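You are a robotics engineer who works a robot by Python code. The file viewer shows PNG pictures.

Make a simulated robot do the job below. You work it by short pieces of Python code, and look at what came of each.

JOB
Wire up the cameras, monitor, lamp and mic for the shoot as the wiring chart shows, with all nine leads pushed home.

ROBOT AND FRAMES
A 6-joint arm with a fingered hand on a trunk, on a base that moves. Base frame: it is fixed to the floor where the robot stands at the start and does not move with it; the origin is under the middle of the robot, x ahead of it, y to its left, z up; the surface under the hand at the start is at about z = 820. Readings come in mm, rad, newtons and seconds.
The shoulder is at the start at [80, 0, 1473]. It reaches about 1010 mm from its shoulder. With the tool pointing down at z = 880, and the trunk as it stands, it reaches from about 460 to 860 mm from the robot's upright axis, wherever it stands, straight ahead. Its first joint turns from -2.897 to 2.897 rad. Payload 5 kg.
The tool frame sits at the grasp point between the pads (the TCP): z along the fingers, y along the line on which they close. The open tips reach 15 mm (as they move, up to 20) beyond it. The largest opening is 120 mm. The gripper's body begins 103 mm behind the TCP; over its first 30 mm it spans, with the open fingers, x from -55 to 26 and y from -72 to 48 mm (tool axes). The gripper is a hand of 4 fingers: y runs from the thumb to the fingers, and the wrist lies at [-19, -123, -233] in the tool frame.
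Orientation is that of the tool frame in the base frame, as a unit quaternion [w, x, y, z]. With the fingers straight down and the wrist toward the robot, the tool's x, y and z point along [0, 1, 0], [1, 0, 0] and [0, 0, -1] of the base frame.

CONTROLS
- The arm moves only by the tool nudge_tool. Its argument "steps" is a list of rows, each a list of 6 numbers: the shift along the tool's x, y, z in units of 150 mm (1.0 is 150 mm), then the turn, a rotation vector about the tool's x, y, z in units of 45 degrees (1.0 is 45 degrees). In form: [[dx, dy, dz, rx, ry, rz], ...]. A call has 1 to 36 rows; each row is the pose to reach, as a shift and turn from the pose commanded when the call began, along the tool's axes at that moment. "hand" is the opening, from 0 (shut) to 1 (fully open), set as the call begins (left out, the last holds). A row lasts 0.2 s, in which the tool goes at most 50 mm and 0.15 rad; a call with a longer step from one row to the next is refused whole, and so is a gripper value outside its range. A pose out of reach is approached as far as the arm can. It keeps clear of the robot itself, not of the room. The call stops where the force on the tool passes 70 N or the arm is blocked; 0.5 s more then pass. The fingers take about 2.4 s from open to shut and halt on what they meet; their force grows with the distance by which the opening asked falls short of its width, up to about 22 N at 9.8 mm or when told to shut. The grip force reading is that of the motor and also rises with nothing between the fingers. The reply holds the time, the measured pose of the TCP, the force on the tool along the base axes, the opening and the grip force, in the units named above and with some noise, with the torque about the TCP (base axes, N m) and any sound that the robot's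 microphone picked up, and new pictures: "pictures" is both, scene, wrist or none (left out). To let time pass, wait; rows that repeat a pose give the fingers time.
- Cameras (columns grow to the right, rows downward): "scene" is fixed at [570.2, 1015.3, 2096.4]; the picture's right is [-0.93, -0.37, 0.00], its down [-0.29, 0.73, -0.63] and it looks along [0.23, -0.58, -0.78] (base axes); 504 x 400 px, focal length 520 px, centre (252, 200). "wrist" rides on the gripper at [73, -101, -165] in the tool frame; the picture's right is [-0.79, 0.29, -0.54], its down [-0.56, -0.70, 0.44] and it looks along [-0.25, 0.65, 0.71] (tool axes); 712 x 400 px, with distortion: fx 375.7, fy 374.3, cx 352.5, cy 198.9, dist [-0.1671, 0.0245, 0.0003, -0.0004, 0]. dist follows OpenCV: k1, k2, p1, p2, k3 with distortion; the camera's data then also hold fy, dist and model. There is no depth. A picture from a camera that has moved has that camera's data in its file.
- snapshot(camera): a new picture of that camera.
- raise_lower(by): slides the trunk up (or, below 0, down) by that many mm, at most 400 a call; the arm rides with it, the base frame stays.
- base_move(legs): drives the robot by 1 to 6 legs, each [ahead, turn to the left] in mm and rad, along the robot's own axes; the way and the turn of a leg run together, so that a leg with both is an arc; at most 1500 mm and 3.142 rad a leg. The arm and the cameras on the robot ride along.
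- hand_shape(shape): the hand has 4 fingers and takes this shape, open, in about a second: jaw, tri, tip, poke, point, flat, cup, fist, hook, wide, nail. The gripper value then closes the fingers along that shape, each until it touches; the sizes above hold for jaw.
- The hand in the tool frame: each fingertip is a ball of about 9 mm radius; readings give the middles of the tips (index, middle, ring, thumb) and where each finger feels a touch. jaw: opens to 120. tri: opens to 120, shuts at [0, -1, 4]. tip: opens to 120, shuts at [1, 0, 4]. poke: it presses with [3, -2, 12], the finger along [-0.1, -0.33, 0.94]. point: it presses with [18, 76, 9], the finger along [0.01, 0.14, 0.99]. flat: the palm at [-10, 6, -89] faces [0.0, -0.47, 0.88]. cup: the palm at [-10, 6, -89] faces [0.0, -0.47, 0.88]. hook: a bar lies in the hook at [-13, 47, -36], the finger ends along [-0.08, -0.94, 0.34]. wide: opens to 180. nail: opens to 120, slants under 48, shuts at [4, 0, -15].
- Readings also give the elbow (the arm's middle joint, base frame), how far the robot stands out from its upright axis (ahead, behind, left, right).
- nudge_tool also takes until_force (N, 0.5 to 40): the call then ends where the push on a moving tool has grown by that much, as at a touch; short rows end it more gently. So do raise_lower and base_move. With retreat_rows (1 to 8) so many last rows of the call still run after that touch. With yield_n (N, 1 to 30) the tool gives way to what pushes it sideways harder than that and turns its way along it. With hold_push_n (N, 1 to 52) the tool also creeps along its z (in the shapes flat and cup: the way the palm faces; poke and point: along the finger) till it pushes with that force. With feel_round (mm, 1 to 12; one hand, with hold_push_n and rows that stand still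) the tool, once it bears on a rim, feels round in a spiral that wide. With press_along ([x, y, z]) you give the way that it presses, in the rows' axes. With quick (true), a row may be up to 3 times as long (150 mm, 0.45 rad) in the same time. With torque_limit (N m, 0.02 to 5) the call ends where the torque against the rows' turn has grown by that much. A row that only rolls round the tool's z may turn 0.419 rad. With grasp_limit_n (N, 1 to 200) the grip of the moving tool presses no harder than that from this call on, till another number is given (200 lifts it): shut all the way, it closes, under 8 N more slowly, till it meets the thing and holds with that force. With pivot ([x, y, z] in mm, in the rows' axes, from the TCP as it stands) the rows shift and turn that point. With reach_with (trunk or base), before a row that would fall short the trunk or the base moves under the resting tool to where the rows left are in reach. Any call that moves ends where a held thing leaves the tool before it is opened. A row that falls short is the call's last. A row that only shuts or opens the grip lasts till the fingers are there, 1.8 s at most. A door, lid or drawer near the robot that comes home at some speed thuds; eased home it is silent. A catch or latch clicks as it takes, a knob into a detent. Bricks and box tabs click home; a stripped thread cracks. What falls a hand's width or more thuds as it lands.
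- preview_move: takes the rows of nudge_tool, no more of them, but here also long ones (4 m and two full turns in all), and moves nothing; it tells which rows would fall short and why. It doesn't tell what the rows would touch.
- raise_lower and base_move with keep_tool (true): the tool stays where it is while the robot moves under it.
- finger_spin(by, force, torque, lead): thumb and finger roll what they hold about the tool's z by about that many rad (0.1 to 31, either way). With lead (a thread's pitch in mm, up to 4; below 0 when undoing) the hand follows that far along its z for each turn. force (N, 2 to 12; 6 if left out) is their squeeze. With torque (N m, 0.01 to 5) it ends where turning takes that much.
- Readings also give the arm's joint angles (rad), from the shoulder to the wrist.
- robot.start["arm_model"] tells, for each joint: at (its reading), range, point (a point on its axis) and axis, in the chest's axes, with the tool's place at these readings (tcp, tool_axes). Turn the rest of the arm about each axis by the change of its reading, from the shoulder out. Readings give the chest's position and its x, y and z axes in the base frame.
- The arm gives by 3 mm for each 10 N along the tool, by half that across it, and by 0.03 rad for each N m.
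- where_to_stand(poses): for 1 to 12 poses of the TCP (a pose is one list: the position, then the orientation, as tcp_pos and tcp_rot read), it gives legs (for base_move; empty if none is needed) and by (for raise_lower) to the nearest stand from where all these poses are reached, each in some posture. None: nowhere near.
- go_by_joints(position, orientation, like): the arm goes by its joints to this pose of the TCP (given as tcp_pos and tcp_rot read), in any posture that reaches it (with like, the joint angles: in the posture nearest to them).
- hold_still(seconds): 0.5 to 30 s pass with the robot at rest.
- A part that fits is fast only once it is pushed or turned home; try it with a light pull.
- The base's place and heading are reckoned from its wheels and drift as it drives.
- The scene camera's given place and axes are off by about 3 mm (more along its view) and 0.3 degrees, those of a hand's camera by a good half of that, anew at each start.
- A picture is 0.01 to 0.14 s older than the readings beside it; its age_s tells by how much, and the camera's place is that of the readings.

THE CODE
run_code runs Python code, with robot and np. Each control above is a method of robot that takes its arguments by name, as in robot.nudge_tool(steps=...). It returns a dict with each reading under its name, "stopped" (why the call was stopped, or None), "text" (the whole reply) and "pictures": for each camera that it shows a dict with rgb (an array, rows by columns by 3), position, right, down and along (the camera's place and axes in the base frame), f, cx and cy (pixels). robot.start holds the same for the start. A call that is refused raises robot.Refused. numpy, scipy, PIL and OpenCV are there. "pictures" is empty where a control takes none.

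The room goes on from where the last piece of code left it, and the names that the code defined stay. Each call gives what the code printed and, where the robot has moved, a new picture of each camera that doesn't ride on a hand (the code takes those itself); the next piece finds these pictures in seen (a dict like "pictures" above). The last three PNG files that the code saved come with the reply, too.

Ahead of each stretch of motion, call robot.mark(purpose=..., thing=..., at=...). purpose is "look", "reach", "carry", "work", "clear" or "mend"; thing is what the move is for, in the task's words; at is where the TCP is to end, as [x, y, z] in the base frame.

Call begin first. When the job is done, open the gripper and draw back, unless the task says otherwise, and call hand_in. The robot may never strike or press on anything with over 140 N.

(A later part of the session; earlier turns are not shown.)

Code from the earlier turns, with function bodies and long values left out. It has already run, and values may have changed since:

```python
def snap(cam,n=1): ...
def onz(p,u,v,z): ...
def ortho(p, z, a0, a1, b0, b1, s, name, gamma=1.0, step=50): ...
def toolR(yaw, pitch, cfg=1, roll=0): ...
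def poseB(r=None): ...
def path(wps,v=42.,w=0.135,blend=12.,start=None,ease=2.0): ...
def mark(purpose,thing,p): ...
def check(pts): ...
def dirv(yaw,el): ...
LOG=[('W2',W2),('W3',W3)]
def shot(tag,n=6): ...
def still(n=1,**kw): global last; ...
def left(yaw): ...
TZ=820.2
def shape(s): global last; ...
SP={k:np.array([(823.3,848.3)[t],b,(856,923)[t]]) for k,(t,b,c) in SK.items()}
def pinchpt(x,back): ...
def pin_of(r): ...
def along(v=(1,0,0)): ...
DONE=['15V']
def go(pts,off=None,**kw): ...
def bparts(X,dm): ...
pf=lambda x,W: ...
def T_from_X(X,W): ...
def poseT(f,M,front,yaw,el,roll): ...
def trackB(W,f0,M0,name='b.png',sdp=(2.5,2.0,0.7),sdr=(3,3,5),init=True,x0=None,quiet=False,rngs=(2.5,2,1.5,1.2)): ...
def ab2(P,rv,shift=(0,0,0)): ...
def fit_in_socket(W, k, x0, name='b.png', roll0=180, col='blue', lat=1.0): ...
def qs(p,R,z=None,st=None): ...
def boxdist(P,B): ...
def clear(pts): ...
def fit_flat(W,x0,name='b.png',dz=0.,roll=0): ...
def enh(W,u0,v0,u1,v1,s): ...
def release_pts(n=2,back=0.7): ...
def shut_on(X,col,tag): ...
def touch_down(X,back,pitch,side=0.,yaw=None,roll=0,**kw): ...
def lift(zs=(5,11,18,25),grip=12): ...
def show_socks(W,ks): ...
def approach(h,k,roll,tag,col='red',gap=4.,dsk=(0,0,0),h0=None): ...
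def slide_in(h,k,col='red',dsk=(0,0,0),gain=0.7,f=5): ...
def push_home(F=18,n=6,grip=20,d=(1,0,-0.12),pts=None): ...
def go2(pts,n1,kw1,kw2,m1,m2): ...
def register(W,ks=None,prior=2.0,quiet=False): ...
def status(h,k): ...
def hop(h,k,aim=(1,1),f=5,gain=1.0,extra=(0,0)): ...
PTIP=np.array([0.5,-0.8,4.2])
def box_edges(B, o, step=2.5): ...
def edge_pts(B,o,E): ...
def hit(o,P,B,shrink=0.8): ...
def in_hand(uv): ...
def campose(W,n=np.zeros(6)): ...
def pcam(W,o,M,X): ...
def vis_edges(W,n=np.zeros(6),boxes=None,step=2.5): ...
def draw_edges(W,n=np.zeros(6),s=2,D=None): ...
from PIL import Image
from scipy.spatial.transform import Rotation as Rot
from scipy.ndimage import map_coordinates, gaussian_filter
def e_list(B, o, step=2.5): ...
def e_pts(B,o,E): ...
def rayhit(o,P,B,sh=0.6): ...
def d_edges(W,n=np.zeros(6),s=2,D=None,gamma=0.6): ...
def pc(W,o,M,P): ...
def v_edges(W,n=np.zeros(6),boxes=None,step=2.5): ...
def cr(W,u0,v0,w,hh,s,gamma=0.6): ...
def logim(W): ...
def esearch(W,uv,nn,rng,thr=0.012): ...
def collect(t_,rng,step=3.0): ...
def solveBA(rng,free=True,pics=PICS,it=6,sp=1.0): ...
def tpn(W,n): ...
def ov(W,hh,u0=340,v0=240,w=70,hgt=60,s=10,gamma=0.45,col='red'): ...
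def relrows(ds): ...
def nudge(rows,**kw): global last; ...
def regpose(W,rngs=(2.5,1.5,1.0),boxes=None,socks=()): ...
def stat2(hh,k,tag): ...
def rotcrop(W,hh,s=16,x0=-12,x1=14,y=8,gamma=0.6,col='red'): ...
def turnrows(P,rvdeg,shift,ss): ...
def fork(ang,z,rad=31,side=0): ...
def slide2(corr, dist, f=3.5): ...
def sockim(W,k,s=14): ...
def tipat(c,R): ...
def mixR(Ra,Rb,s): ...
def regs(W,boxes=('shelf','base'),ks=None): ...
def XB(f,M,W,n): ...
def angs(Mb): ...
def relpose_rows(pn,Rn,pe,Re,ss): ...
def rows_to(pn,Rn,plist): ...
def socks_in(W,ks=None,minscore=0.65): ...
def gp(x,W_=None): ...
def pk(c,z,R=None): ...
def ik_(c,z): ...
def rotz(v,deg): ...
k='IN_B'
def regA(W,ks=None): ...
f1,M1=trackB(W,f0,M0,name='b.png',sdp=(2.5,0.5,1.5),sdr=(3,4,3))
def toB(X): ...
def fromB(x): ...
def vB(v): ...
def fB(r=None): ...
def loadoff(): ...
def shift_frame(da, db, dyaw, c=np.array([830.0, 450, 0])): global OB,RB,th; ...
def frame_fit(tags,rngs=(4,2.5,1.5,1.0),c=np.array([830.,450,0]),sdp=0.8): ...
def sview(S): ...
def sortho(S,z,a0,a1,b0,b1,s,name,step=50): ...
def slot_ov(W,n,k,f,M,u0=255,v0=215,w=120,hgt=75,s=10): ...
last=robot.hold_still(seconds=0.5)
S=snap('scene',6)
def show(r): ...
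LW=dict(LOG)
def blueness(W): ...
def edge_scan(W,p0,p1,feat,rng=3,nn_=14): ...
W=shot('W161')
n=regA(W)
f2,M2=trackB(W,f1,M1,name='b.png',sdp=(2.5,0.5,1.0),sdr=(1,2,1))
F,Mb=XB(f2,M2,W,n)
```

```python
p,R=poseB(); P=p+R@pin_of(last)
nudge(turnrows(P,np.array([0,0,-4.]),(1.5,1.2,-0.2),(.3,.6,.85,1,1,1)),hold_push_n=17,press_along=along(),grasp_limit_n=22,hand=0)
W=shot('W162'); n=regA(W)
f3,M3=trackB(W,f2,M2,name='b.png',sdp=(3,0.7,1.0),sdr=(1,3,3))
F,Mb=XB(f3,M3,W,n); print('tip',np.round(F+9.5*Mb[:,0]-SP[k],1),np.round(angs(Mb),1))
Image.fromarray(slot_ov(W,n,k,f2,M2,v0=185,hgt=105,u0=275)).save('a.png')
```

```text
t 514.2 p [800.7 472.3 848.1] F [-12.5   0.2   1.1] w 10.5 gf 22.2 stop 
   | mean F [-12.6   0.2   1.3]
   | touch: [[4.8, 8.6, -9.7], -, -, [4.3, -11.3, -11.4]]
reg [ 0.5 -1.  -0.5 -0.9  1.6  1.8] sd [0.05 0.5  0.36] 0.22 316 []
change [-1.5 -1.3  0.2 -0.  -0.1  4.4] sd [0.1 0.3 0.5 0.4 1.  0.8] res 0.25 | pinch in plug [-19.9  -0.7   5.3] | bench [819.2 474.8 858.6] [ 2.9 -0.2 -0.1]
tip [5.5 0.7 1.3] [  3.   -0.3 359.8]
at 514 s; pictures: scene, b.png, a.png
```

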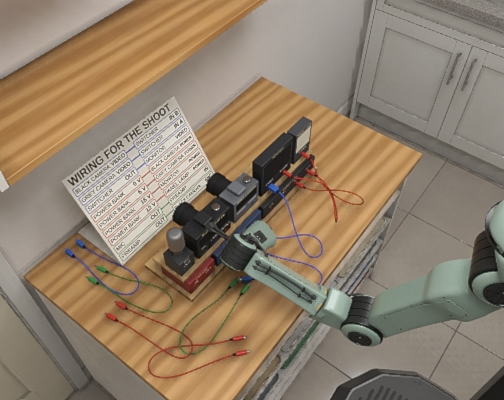

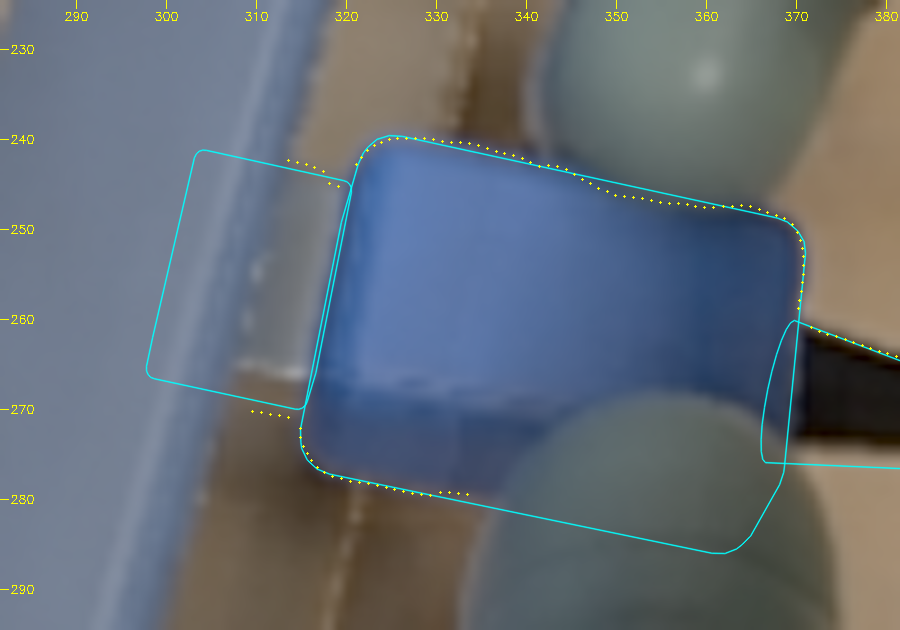

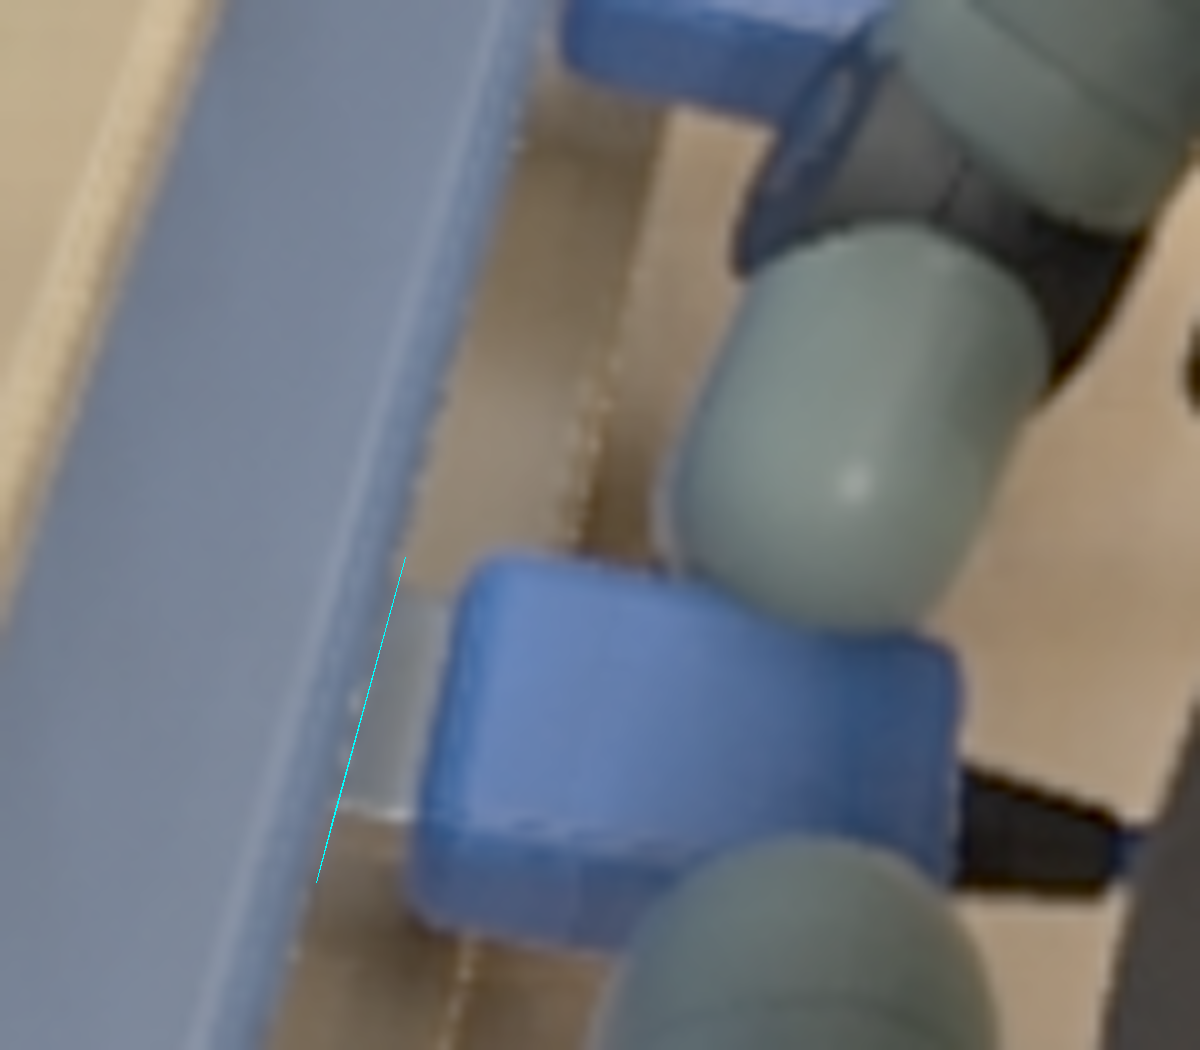

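```python
nudge(relrows([[0.8,0.6,0.1],[1.5,1.2,0.2],[1.5,1.2,0.2],[1.5,1.2,0.2],[1.5,1.2,0.2]]),hold_push_n=20,press_along=along())
W=shot('W163'); n=regA(W)
f4,M4=trackB(W,f3,M3,name=None,sdp=(3,0.7,1.0),sdr=(1,3,3))
F,Mb=XB(f4,M4,W,n); print('tip',np.round(F+9.5*Mb[:,0]-SP[k],1),np.round(angs(Mb),1))
Image.fromarray(slot_ov(W,n,k,f2,M2,v0=185,hgt=105,u0=275)).save('a.png')
```

```text
t 515.6 p [807.4 472.  848.4] F [-12.    0.6  -0.1] w 10.5 gf 22.0 stop 
   | mean F [-15.   -0.6   0.4]
   | touch: [[3.2, 8.3, -9.4], -, -, [-0.3, -10.5, -12.7]]
   | heard: snap
reg [-0.6 -0.3 -0.9 -0.8  1.2  2.6] sd [0.07 0.41 0.29] 0.18 294 []
change [-2.1  0.2 -0.7  0.  -2.3  0.2] sd [0.2 0.4 0.6 0.3 1.8 1. ] res 0.23 | pinch in plug [-18.5  -0.7   5.2] | bench [824.  474.6 859.1] [ 2.8  2.1 -0.2]
tip [9.2 1.3 1.8] [  3.    2.1 359.8]
at 516 s; pictures: scene, a.png
```

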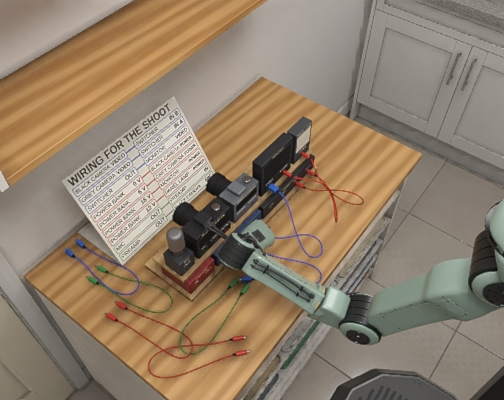

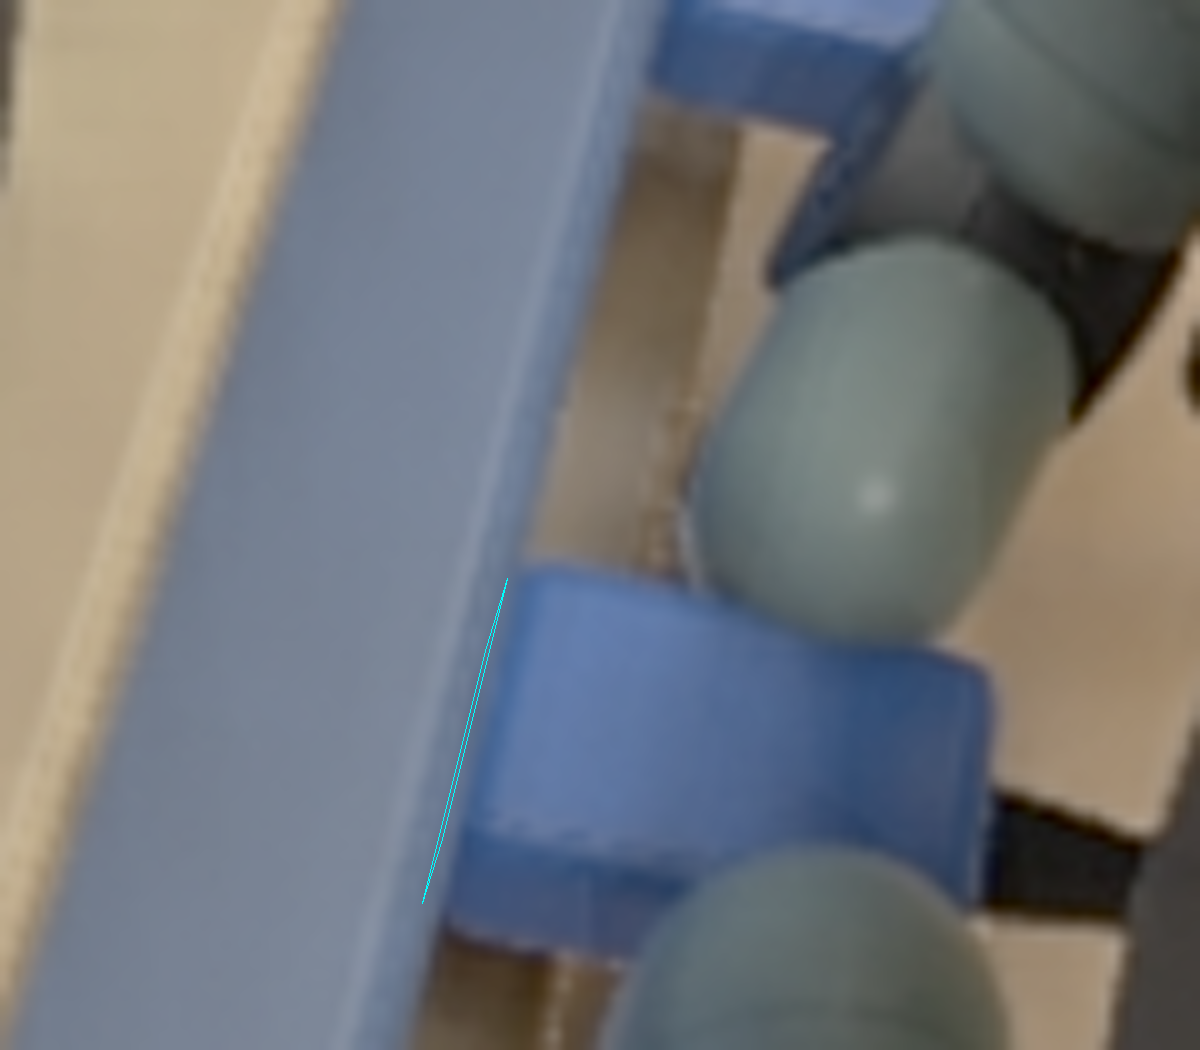

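```python
DONE.append('IN_B')
p0,R0=poseB(); Rg=toolR(38,40)
pts=[(p0+[-1.5,1.5,0],R0),(p0+[-3,3,1],R0)]
pA=tipat([703,532,900],Rg)
wps=[(p0+[-12,4,18],R0),(p0+[-50,20,55],mixR(R0,Rg,0.4)),pA]
pp=path(wps,start=pts[-1],v=28,blend=15); clear(pts+pp); check(pts+pp)
mark('clear','blue lead at switcher IN B',wps[0][0])
go(pts+pp[:2],off=loadoff(),hand=24/120)
mark('reach','blue lead for the black camera',tipat([728,555,833],Rg)[0])
go(pp[2:])
shape('tip')
W=shot('W164')
Image.fromarray(cr(W,0,0,712,400,2)).save('a.png')
ortho(W,TZ+6,660,820,480,640,6,'b.png',gamma=0.7,step=20)
```

```text
clearance cam, wrist, body [21. 84. 50.] at rows [0 0 0]
n 11 qmin [-0.25 -0.14  1.59 -0.78 -1.89  1.3 ] qmax [-0.16  0.41  2.33 -0.34 -1.33  1.83] nan 0 maxstep 0.15
t 516.9 p [785.9 480.7 872.6] F [ 0.3 -0.5 -0.5] w 25.5 gf 0.0 stop 
t 518.8 p [701.8 528.4 901.8] F [-0.1  0.6  0.2] w 25.2 gf 0.0 stop 
t 519.7 p [701.7 528.3 901.9] F [-0.2  0.7  0.2] w 112.5 gf 0.2 stop
at 520 s; pictures: scene, a.png, b.png
```

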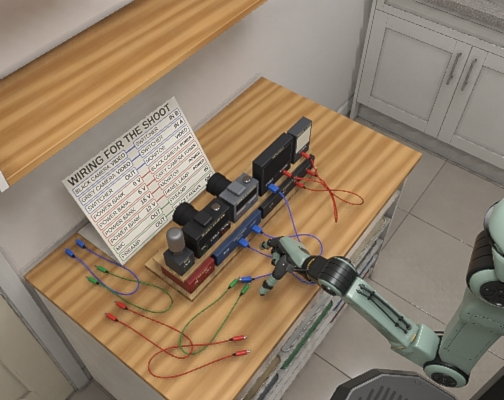

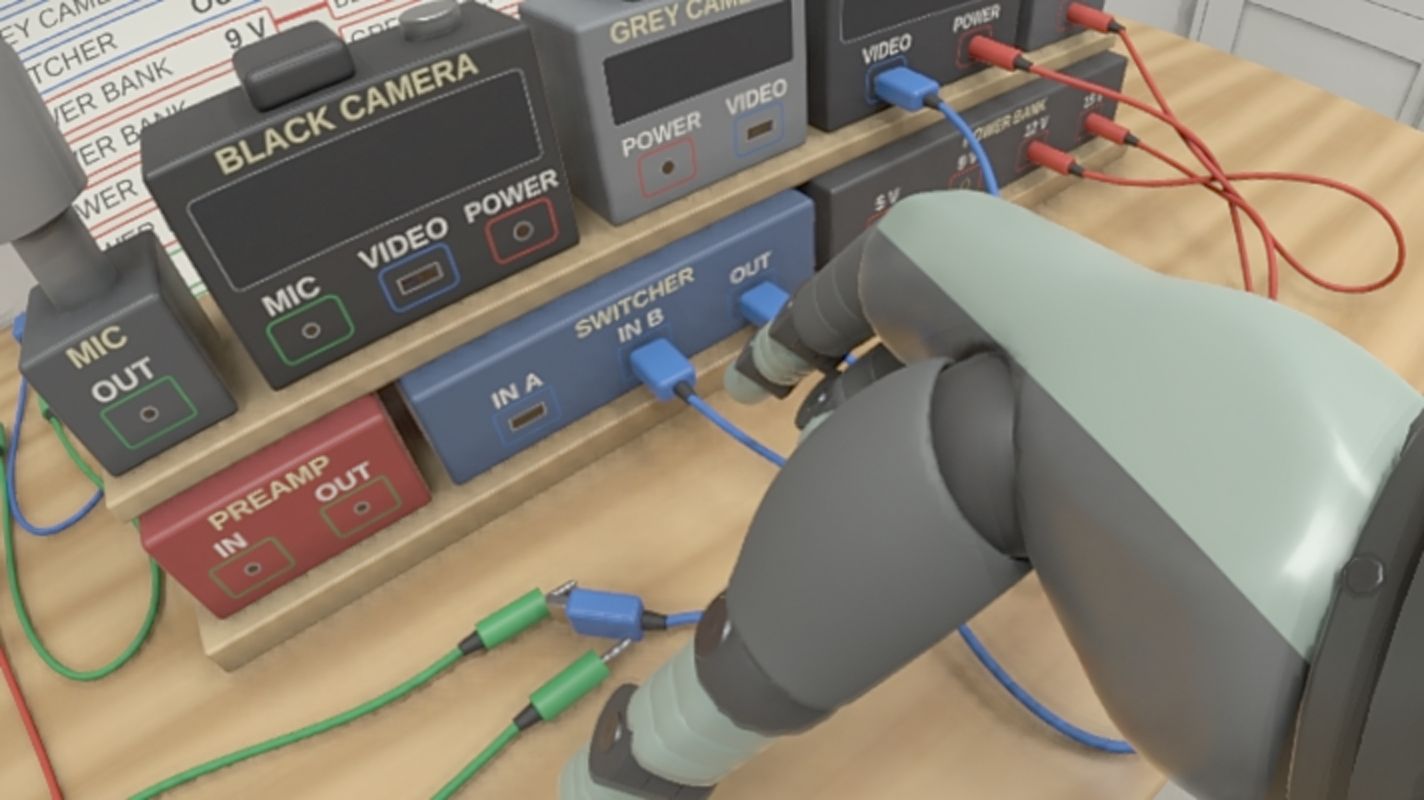

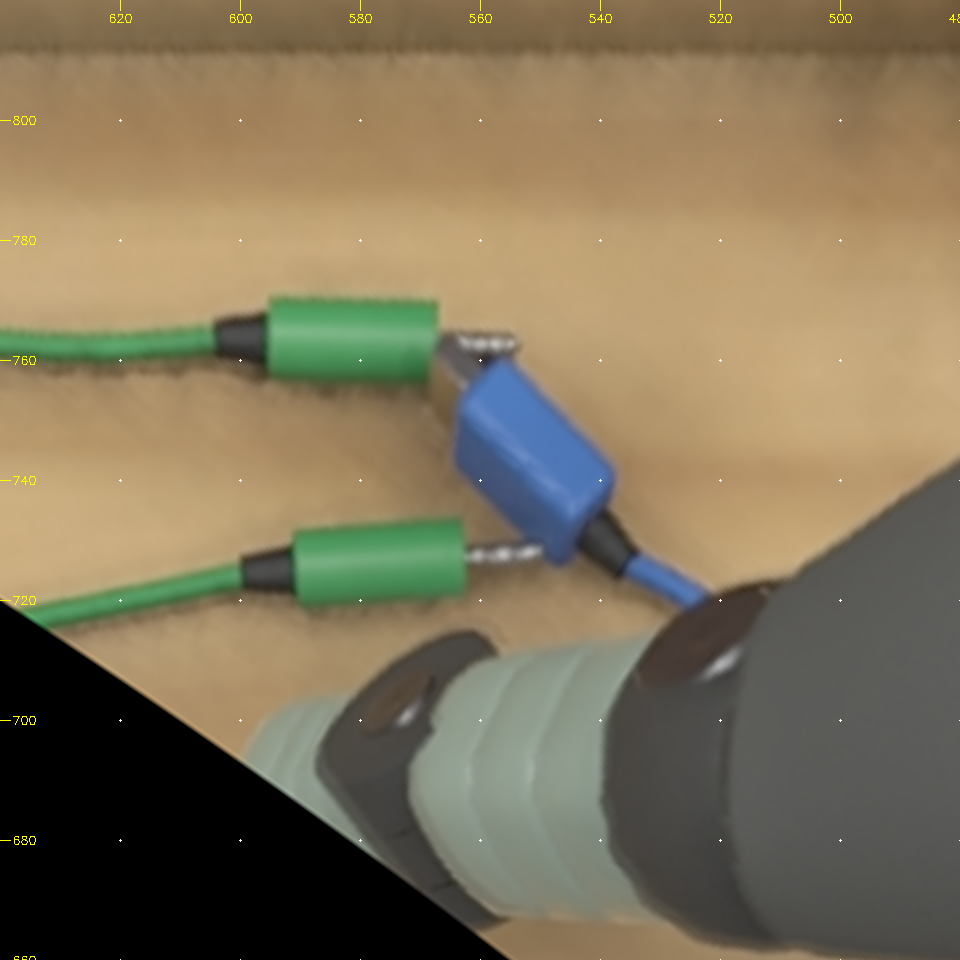

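```python
u=toB(onz(W,285,304,TZ+9.4)); v=toB(onz(W,332,311,TZ+9.4)); print(u,v)
X=fit_flat(W,np.array([u[0],u[1],np.degrees(np.arctan2(*(u-v)[[1,0]]))]),name='b.png',roll=90)
n=regA(W)
Rg=toolR(X[3]-2.5,40); cg=pinchpt(X,22.5)
th_final=cg+23*left(X[3]-2.5); sh=np.array([746.5,576.5,0])-th_final*[1,1,0]; print(cg,th_final,sh)
c1=cg+sh
p1=path([tipat([c1[0]-8,c1[1]-6,TZ+48],Rg),tipat([c1[0],c1[1],TZ+32],Rg)],v=7,blend=5)
print(len(p1)); clear(p1); check(p1)
go(p1,hand=26/120)
p,R=poseB(); print(np.round(p+np.array(last['fingertips'])[[0,3]]@R.T-[0,0,TZ],1))
W=shot('W165'); Image.fromarray(cr(W,220,170,220,180,5)).save('a.png')
```

```text
[751.019 561.36  829.6  ] [724.192 536.328 829.6  ]
[750.865 561.351  43.971  91.209] 0.19 87
flat [750.1 561.  829.5  43.8  -0.1  89.4] 0.12
reg [-1.4 -0.6 -0.2 -1.1 -1.4  0.1] sd [0.07 0.07 0.18] 0.25 718 [('PRE_IN', [0.0, 0.0]), ('PRE_OUT', [0.1, 0.1]), ('IN_A', [0.2, 0.0]), ('MIC_OUT', [0.2, -0.1]), ('BC_MIC', [0.2, -0.1]), ('BC_VID', [0.3, -0.1]), ('BC_PWR', [-0.1, -0.0]), ('GC_PWR', [0.1, -0.0]), ('GC_VID', [-0.0, -0.0])]
[733.829 545.464 829.456] [718.637 562.732 829.456] [27.863 13.768  0.   ]
13
clearance cam, wrist, body [186. 245.  88.] at rows [12 12 12]
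n 13 qmin [-0.17 -0.14  2.08 -0.34 -1.33  1.28] qmax [-0.16 -0.05  2.31 -0.3  -1.17  1.31] nan 0 maxstep 0.02
t 522.8 p [760.3 556.5 856.3] F [ 0.4 -0.2 -0.4] w 26.6 gf 0.0 stop 
[[778.2 542.5  33.3]
 [747.4 575.4  34. ]]
at 523 s; pictures: scene, b.png, a.png
```

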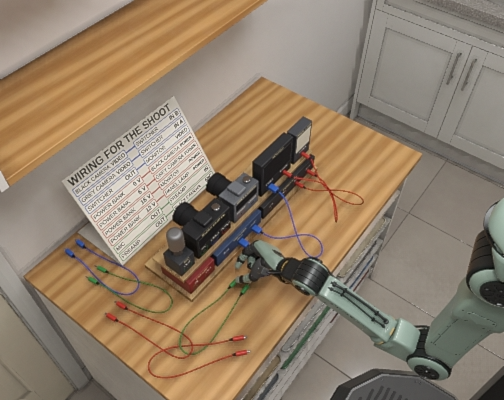

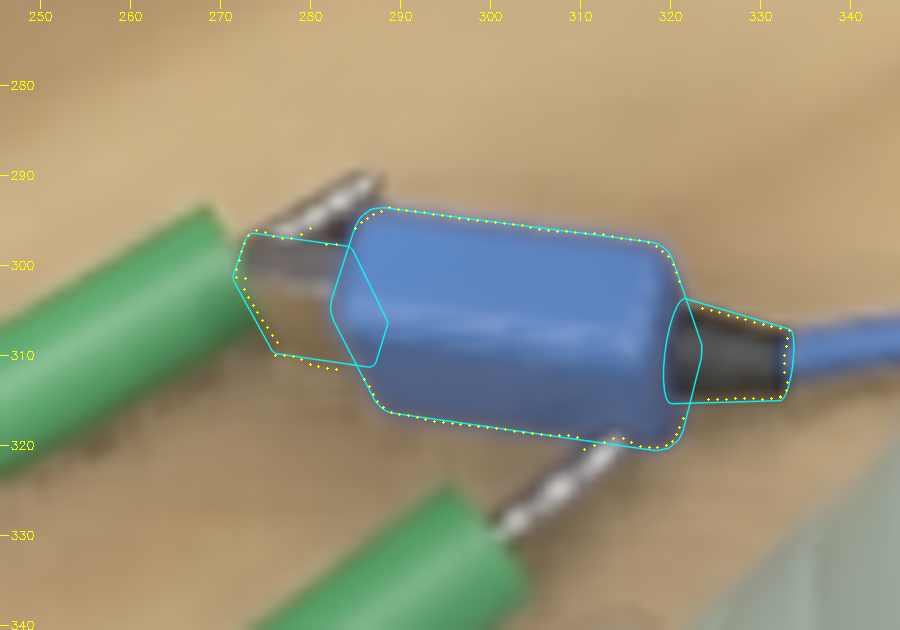

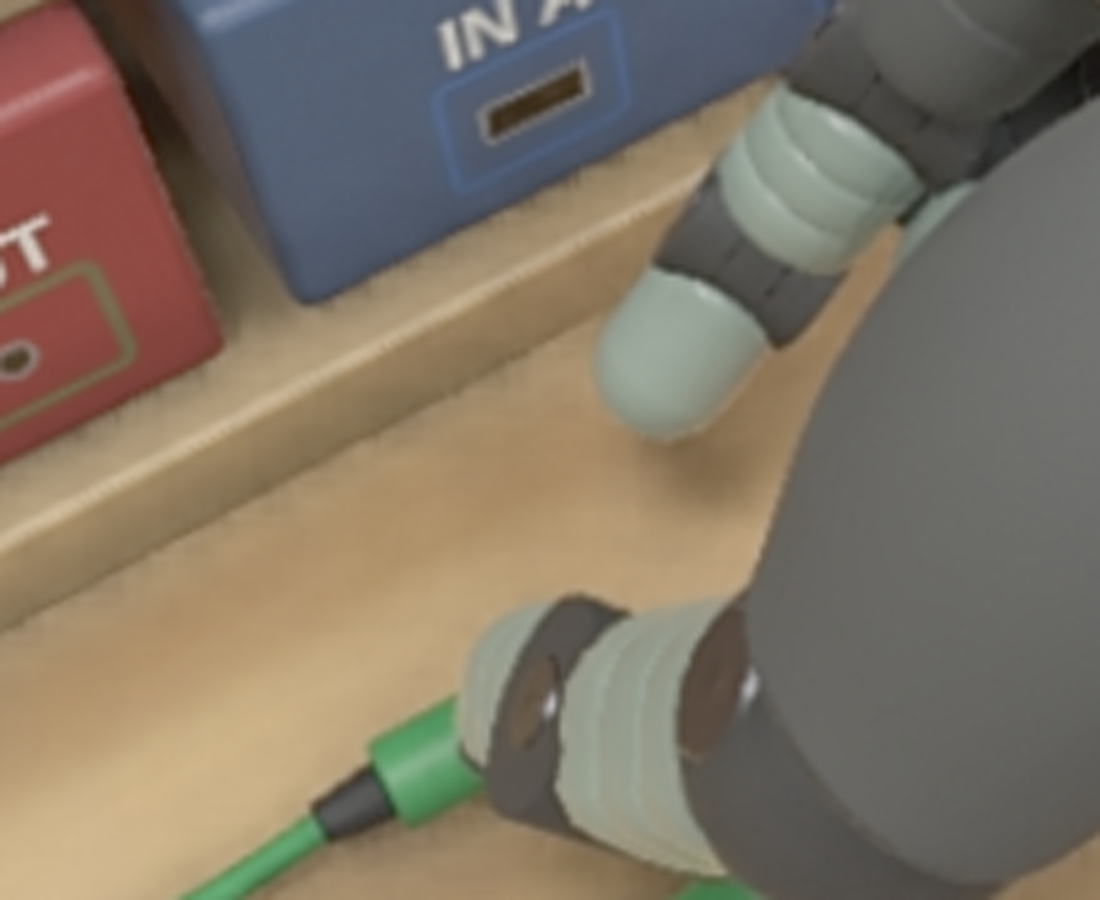

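```python
go([tipat([c1[0],c1[1]+1,TZ+z],Rg) for z in (26,21,17,14.5)],until_force=2.5)
p,R=poseB(); z0=(p+R@PTIP)[2]-TZ; print(z0)
if z0<18:
    pl=[tipat([*(c1+(cg-c1)*s)[:2],TZ+z],Rg) for s,z in ((.1,z0+.3),(.28,15),(.48,14.7),(.68,14.5),(.86,14.3),(1,14))]
    go(pl)
W=shot('W166'); Image.fromarray(cr(W,220,190,220,180,5)).save('a.png')
X=fit_flat(W,np.array([X[0],X[1],X[3]]),name='b.png',roll=90)
f0,M0=T_from_X(X,W); print('pinch in plug',np.round(M0.T@(PTIP-f0),1))
```

```text
t 524.0 p [760.3 556.7 835.7] F [0.3 0.2 0.2] w 26.6 gf 0.1 stop 
12.600940031054506
t 525.6 p [730.8 542.9 838. ] F [0.5 0.  0. ] w 24.1 gf 0.1 stop 
[749.329 559.262  45.859  90.895] 0.17 87
flat [748.7 558.9 829.5  43.4  -0.3  89.9] 0.18
pinch in plug [-21.    5.5  -1.3]
at 526 s; pictures: scene, a.png, b.png
```

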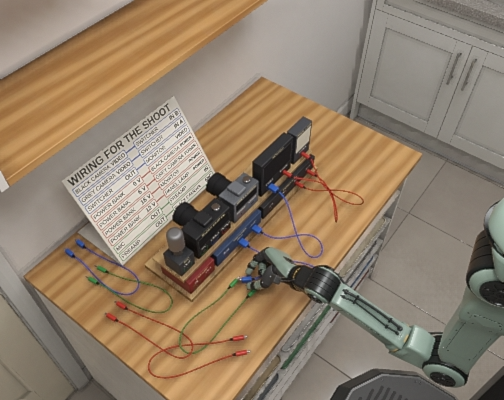

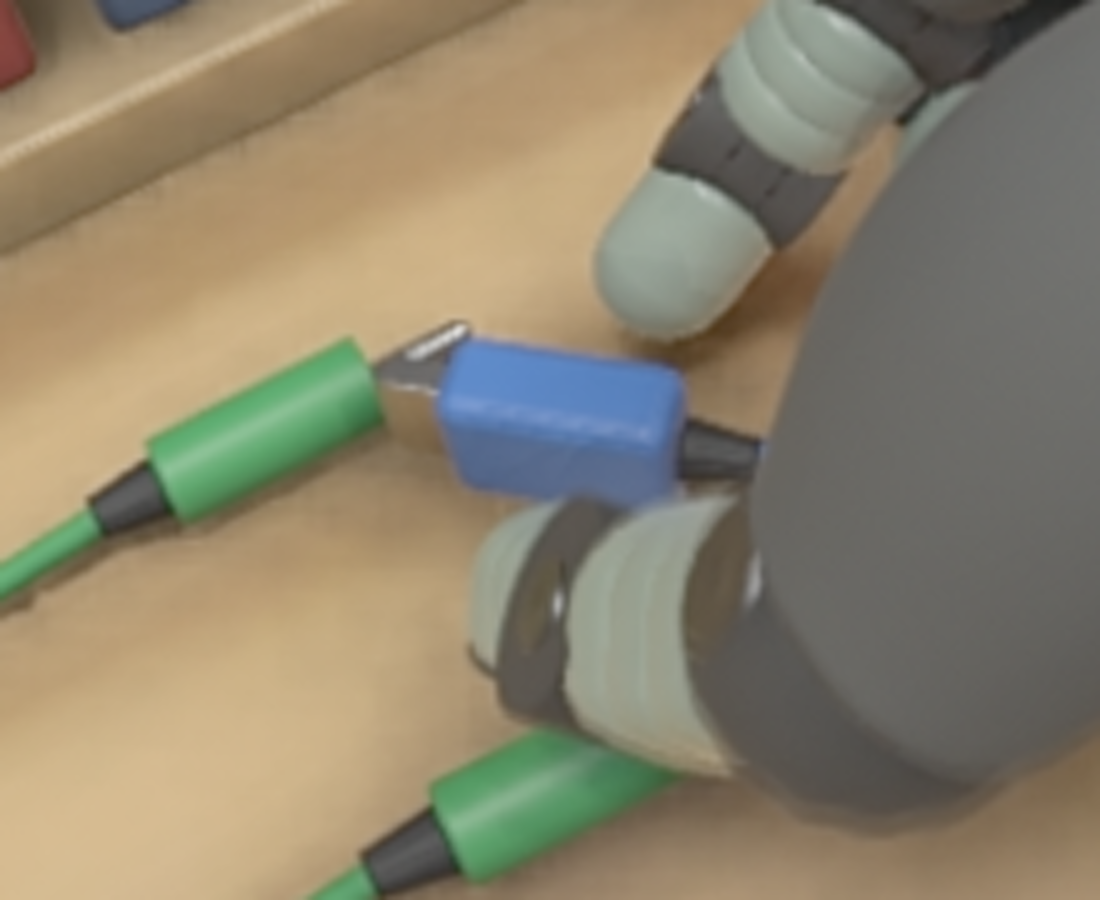

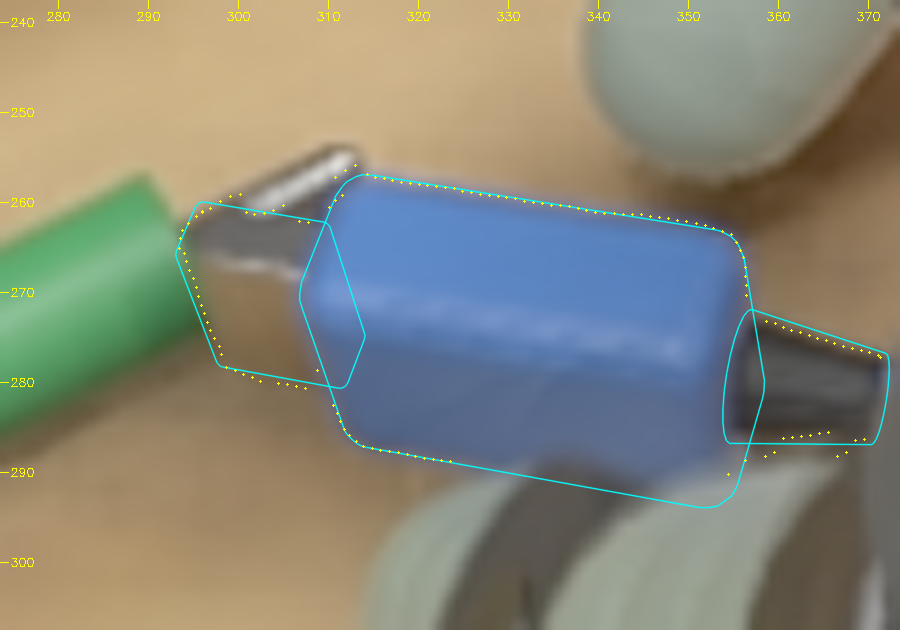

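```python
k='BC_VID'; d=dirv(X[3],0)
nudge(relrows([-d*.8+[0,0,-0.8],-d*1.5+[0,0,-1.5]]),hand=20/120)
still(1,hand=0,grasp_limit_n=10)
W=shot('W167')
X=fit_flat(W,np.array([X[0],X[1],X[3]]),name='b.png',roll=90)
f0,M0=T_from_X(X,W); print('pinch in plug',np.round(M0.T@(pin_of(last)-f0),1))
f1,M1=f0,M0
pe,Re=poseT(f1,M1,SP[k]+[-9.5-10,0,0],0,0,180)
p0,R0=poseB()
l=[(p0+np.array([0,0,z])-d*z*0.15,R0) for z in (5,12,22)]
wps=[(p0+[0,-3,70],mixR(R0,Re,0.2)),(np.array([765,540,932.]),mixR(R0,Re,0.85)),(pe+[-15,0,1],Re),(pe,Re)]
pp=path(wps,start=l[-1],v=25,w=0.12,blend=20); clear(l+pp); check(l+pp)
```

```text
t 526.8 p [730.7 544.  836.9] F [-1.  -0.8  0. ] w 21.8 gf 0.0 stop 
   | touch: [[2.1, 5.6, 2.3], -, -, [-0.1, -6.1, 2.5]]
t 528.3 p [730.8 544.  836.9] F [ 0.6  0.2 -0.1] w 8.6 gf 10.0 stop 
   | mean F [ 0.1  0.2 -0.3]
   | touch: [[2.0, 7.2, 4.0], -, -, [0.8, -4.7, 4.3]]
[749.992 561.091  46.822  90.142] 0.2 58
flat [749.2 560.8 829.5  44.7  -0.6  89. ] 0.19
pinch in plug [-21.3   4.4   0.4]
clearance cam, wrist, body [ 79. 157.  69.] at rows [20 20 20]
n 21 qmin [-0.15 -0.14  1.89 -0.31 -1.68  1.28] qmax [ 0.27  0.19  2.26  0.78 -1.13  2.32] nan 0 maxstep 0.1
at 528 s; pictures: scene, b.png
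```

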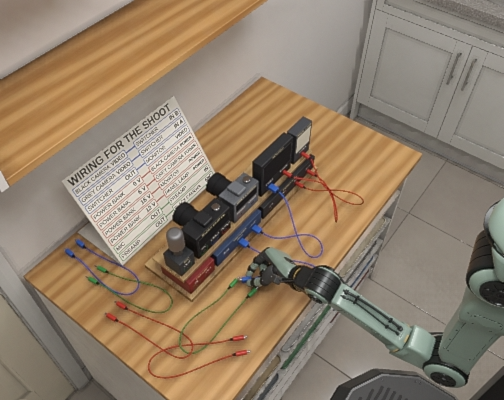

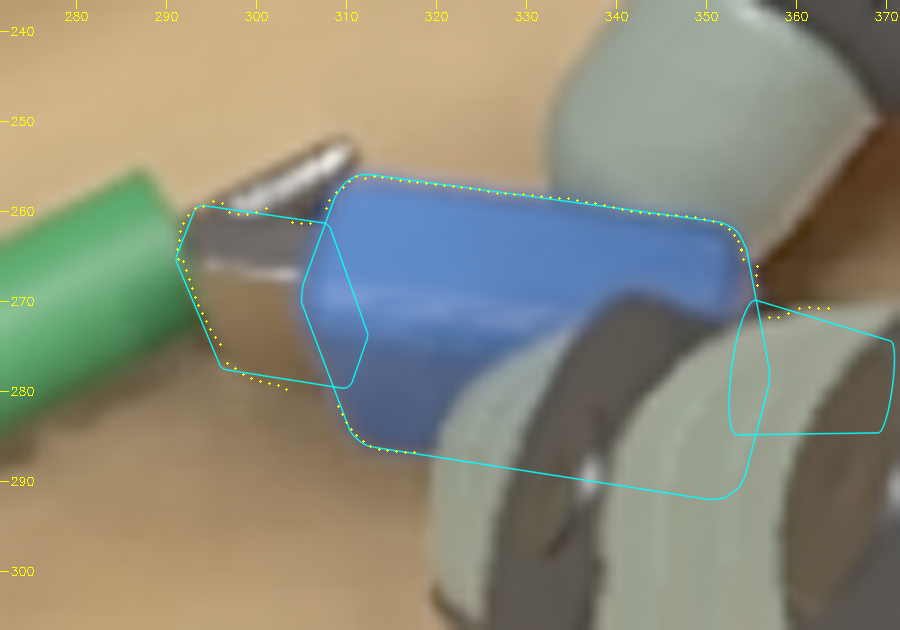

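```python
mark('carry','blue lead into the black camera',pe)
allp=l+pp
go(allp[:-2],grasp_limit_n=10)
go(allp[-2:],until_force=4)
W=shot('W168'); n=regA(W)
f2,M2=trackB(W,f1,M1,name='b.png',sdp=(1.5,0.5,0.7),sdr=(2,3,3))
F,Mb=XB(f2,M2,W,n); print('tip',np.round(F+9.5*Mb[:,0]-SP[k],1),np.round(angs(Mb),1))
F,Mb=XB(f1,M1,W,n); print('tip, seat as picked',np.round(F+9.5*Mb[:,0]-SP[k],1),np.round(angs(Mb),1))
Image.fromarray(cr(W,0,0,712,400,2)).save('a.png')
```

```text
t 532.6 p [786.9 541.1 925.2] F [0.1 0.4 0.8] w 10.1 gf 10.5 stop 
   | touch: [[1.7, 7.3, 3.7], -, -, [1.7, -4.5, 2.4]]
t 534.0 p [803.4 538.2 926. ] F [ 0.1  0.3 -0.2] w 10.1 gf 10.3 stop 
   | touch: [[2.0, 7.5, 3.9], -, -, [0.7, -4.9, 2.7]]
reg [-0.7  1.4 -0.2 -1.1 -2.6  2.6] sd [0.06 0.07 0.07] 0.18 195 [('IN_A', [-0.1, 0.0]), ('BC_VID', [-0.1, -0.3]), ('BC_PWR', [-0.0, -0.1]), ('GC_PWR', [0.0, 0.1])]
change [ 0.7  0.   0.3  2.1 -1.1 -0.7] sd [0.2 0.2 0.2 1.1 0.6 0.8] res 0.14 | pinch in plug [-21.3   5.1   0.2] | bench [829.1 545.5 924.5] [   0.4   -1.3 -178.1]
tip [-11.   -1.5   0.4] [  0.5  -1.2 181.8]
tip, seat as picked [-11.7  -1.8   1.1] [ -0.2  -0.  179.8]
at 534 s; pictures: scene, b.png, a.png
```

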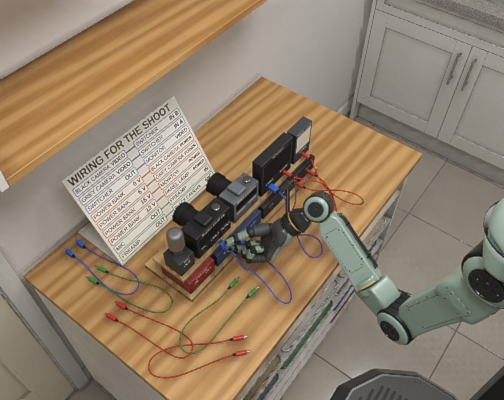

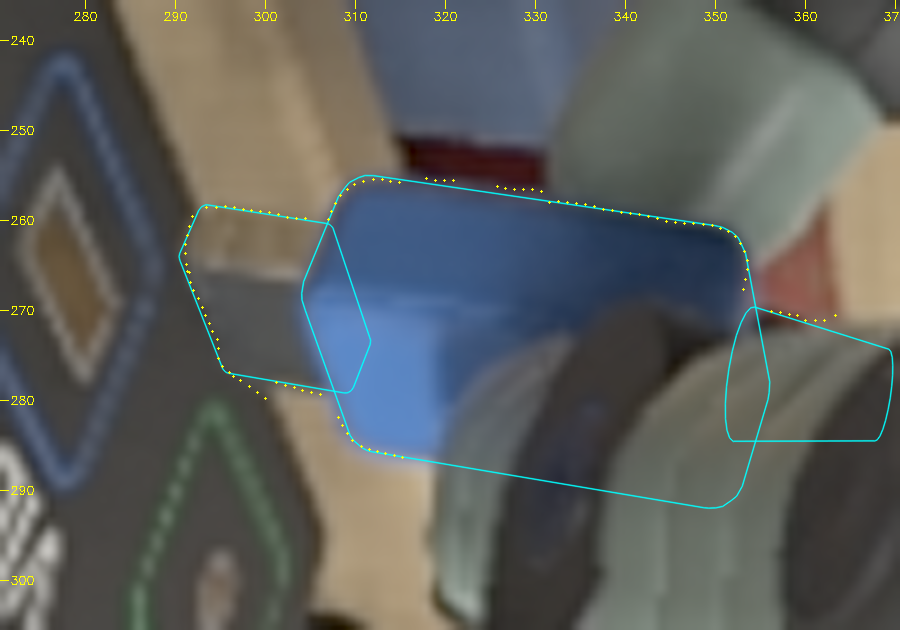

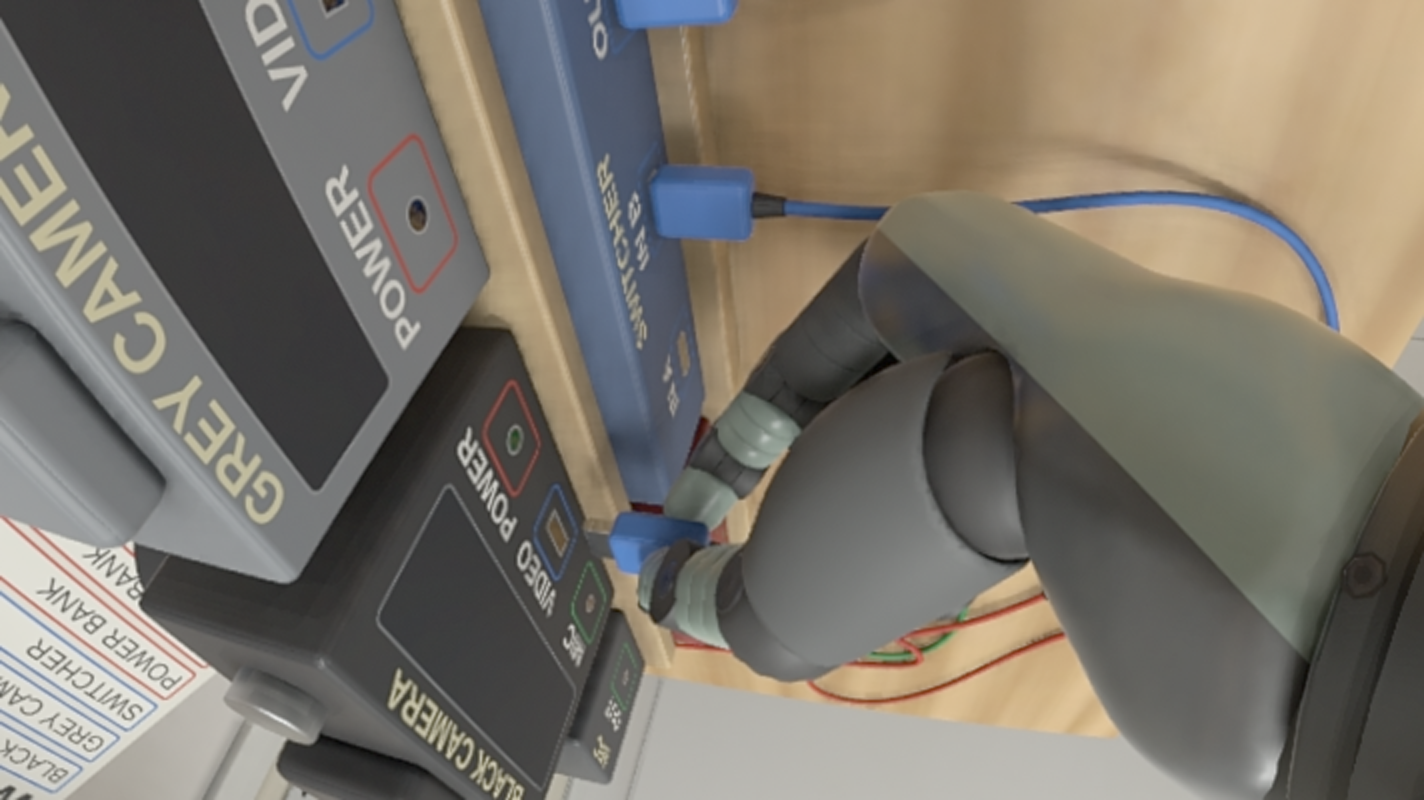

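```python
pn,Rn=tpn(W,n); F,Mb=XB(f2,M2,W,n); tip=F+9.5*Mb[:,0]
Q=Rot.from_rotvec(np.radians([-1.0,-0.6,0])).as_matrix()
pl=[]
for da,s in ((3,.5),(6,.9),(9,1),(11.5,1),(14,1),(16,1)):
    Qs=mixR(np.eye(3),Q,s); pl.append((tip+Qs@(pn-tip)+[da,1.8*s,-0.6*s],Qs@Rn))
mark('work','blue lead into the black camera',pl[-1][0])
nudge(rows_to(pn,Rn,pl),until_force=6)
W=shot('W169'); n=regA(W)
f3,M3=trackB(W,f2,M2,name='b.png',sdr=(2,3,8))
F,Mb=XB(f3,M3,W,n); print('tip',np.round(F+9.5*Mb[:,0]-SP[k],1),np.round(angs(Mb),1),fB())
Image.fromarray(cr(W,250,210,150,110,8)).save('a.png')
```

```text
t 535.8 p [816.9 542.2 926.7] F [-3.   0.6 -1.1] w 10.2 gf 9.9 stop stopped in row 6: the force on the
   | touch: [[2.0, 6.9, 4.2], -, -, [0.7, -5.1, 2.2]]
reg [-1.6  0.2 -0.3  2.6 -1.7  2.7] sd [0.11 0.1  0.09] 0.17 154 [('GC_PWR', [-0.1, 0.2])]
change [-0.5  0.   0.   0.3  0.6 -3.8] sd [0.2 0.3 0.2 0.8 0.6 0.8] res 0.1 | pinch in plug [-22.    4.9   0.4] | bench [841.6 550.9 925.6] [   4.4   -0.2 -178.5]
tip [0.7 3.5 1.6] [  4.6  -0.1 181.7] [-2.986  0.579 -1.1  ]
at 536 s; pictures: scene, b.png, a.png
```

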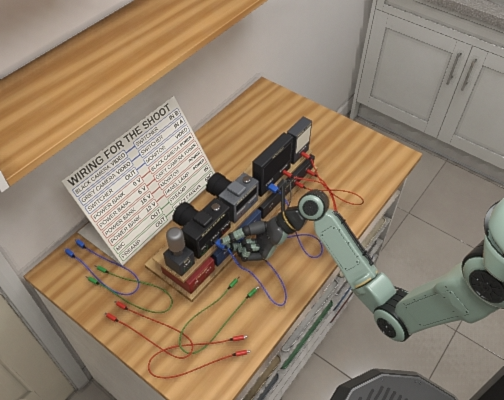

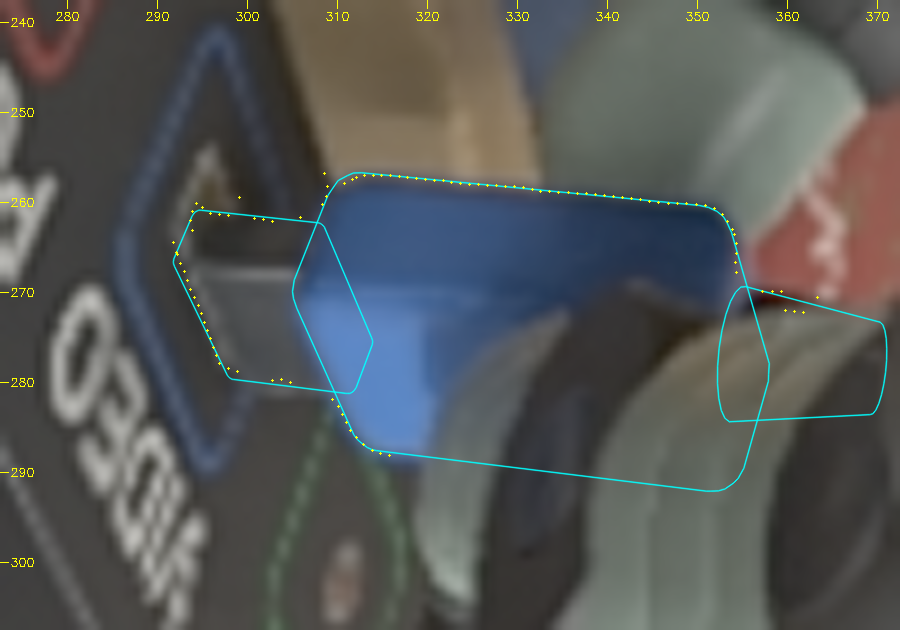

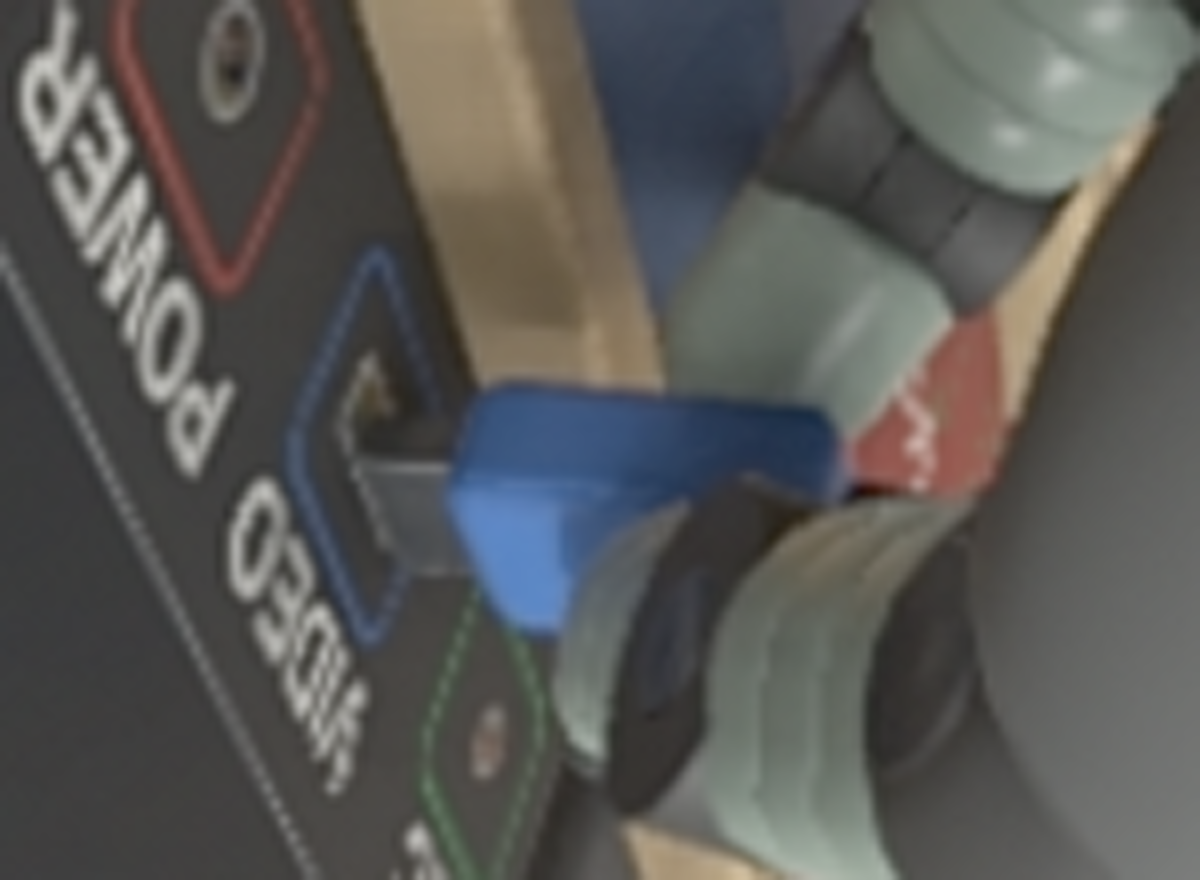

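```python
pn,Rn=tpn(W,n); pe,Re=poseT(f3,M3,SP[k]+[-9.5-2.5,0,0],0,0,180); pn=pn+loadoff()
pl=[(pn+[-4,0,0],Rn),(0.5*(pn+pe)+[-4,0,0],mixR(Rn,Re,.6)),(pe+[-2.5,0,0],Re),(pe+[-1,0,0],Re),(pe,Re)]
nudge(rows_to(pn,Rn,pl))
W=shot('W170'); n=regA(W)
f4,M4=trackB(W,f3,M3,name='b.png',sdr=(2,3,4))
F,Mb=XB(f4,M4,W,n); print('tip',np.round(F+9.5*Mb[:,0]-SP[k],1),np.round(angs(Mb),1),fB())
Image.fromarray(slot_ov(W,n,k,f4,M4,u0=265,v0=225)).save('a.png')
```

```text
t 537.1 p [810.3 542.5 923.9] F [ 0.3  0.6 -0.6] w 9.8 gf 10.1 stop 
   | touch: [[3.4, 7.4, 3.2], -, -, [1.8, -4.8, 4.5]]
reg [-0.1 -0.3  0.2 -1.2 -1.2  2.4] sd [0.1  0.08 0.08] 0.16 171 [('IN_A', [-0.0, -0.1]), ('BC_PWR', [-0.1, -0.0]), ('GC_PWR', [-0.0, 0.0])]
change [ 0.8  0.3  0.   4.  -2.8  4.4] sd [0.2 0.3 0.2 1.1 0.7 0.9] res 0.14 | pinch in plug [-21.7   5.5   0.1] | bench [836.9 547.1 922.1] [  -4.8   -2.7 -176.3]
tip [-2.6 -2.4 -1.9] [ -4.6  -2.6 183.7] [ 0.338  0.621 -0.6  ]
at 537 s; pictures: scene, b.png, a.png
```

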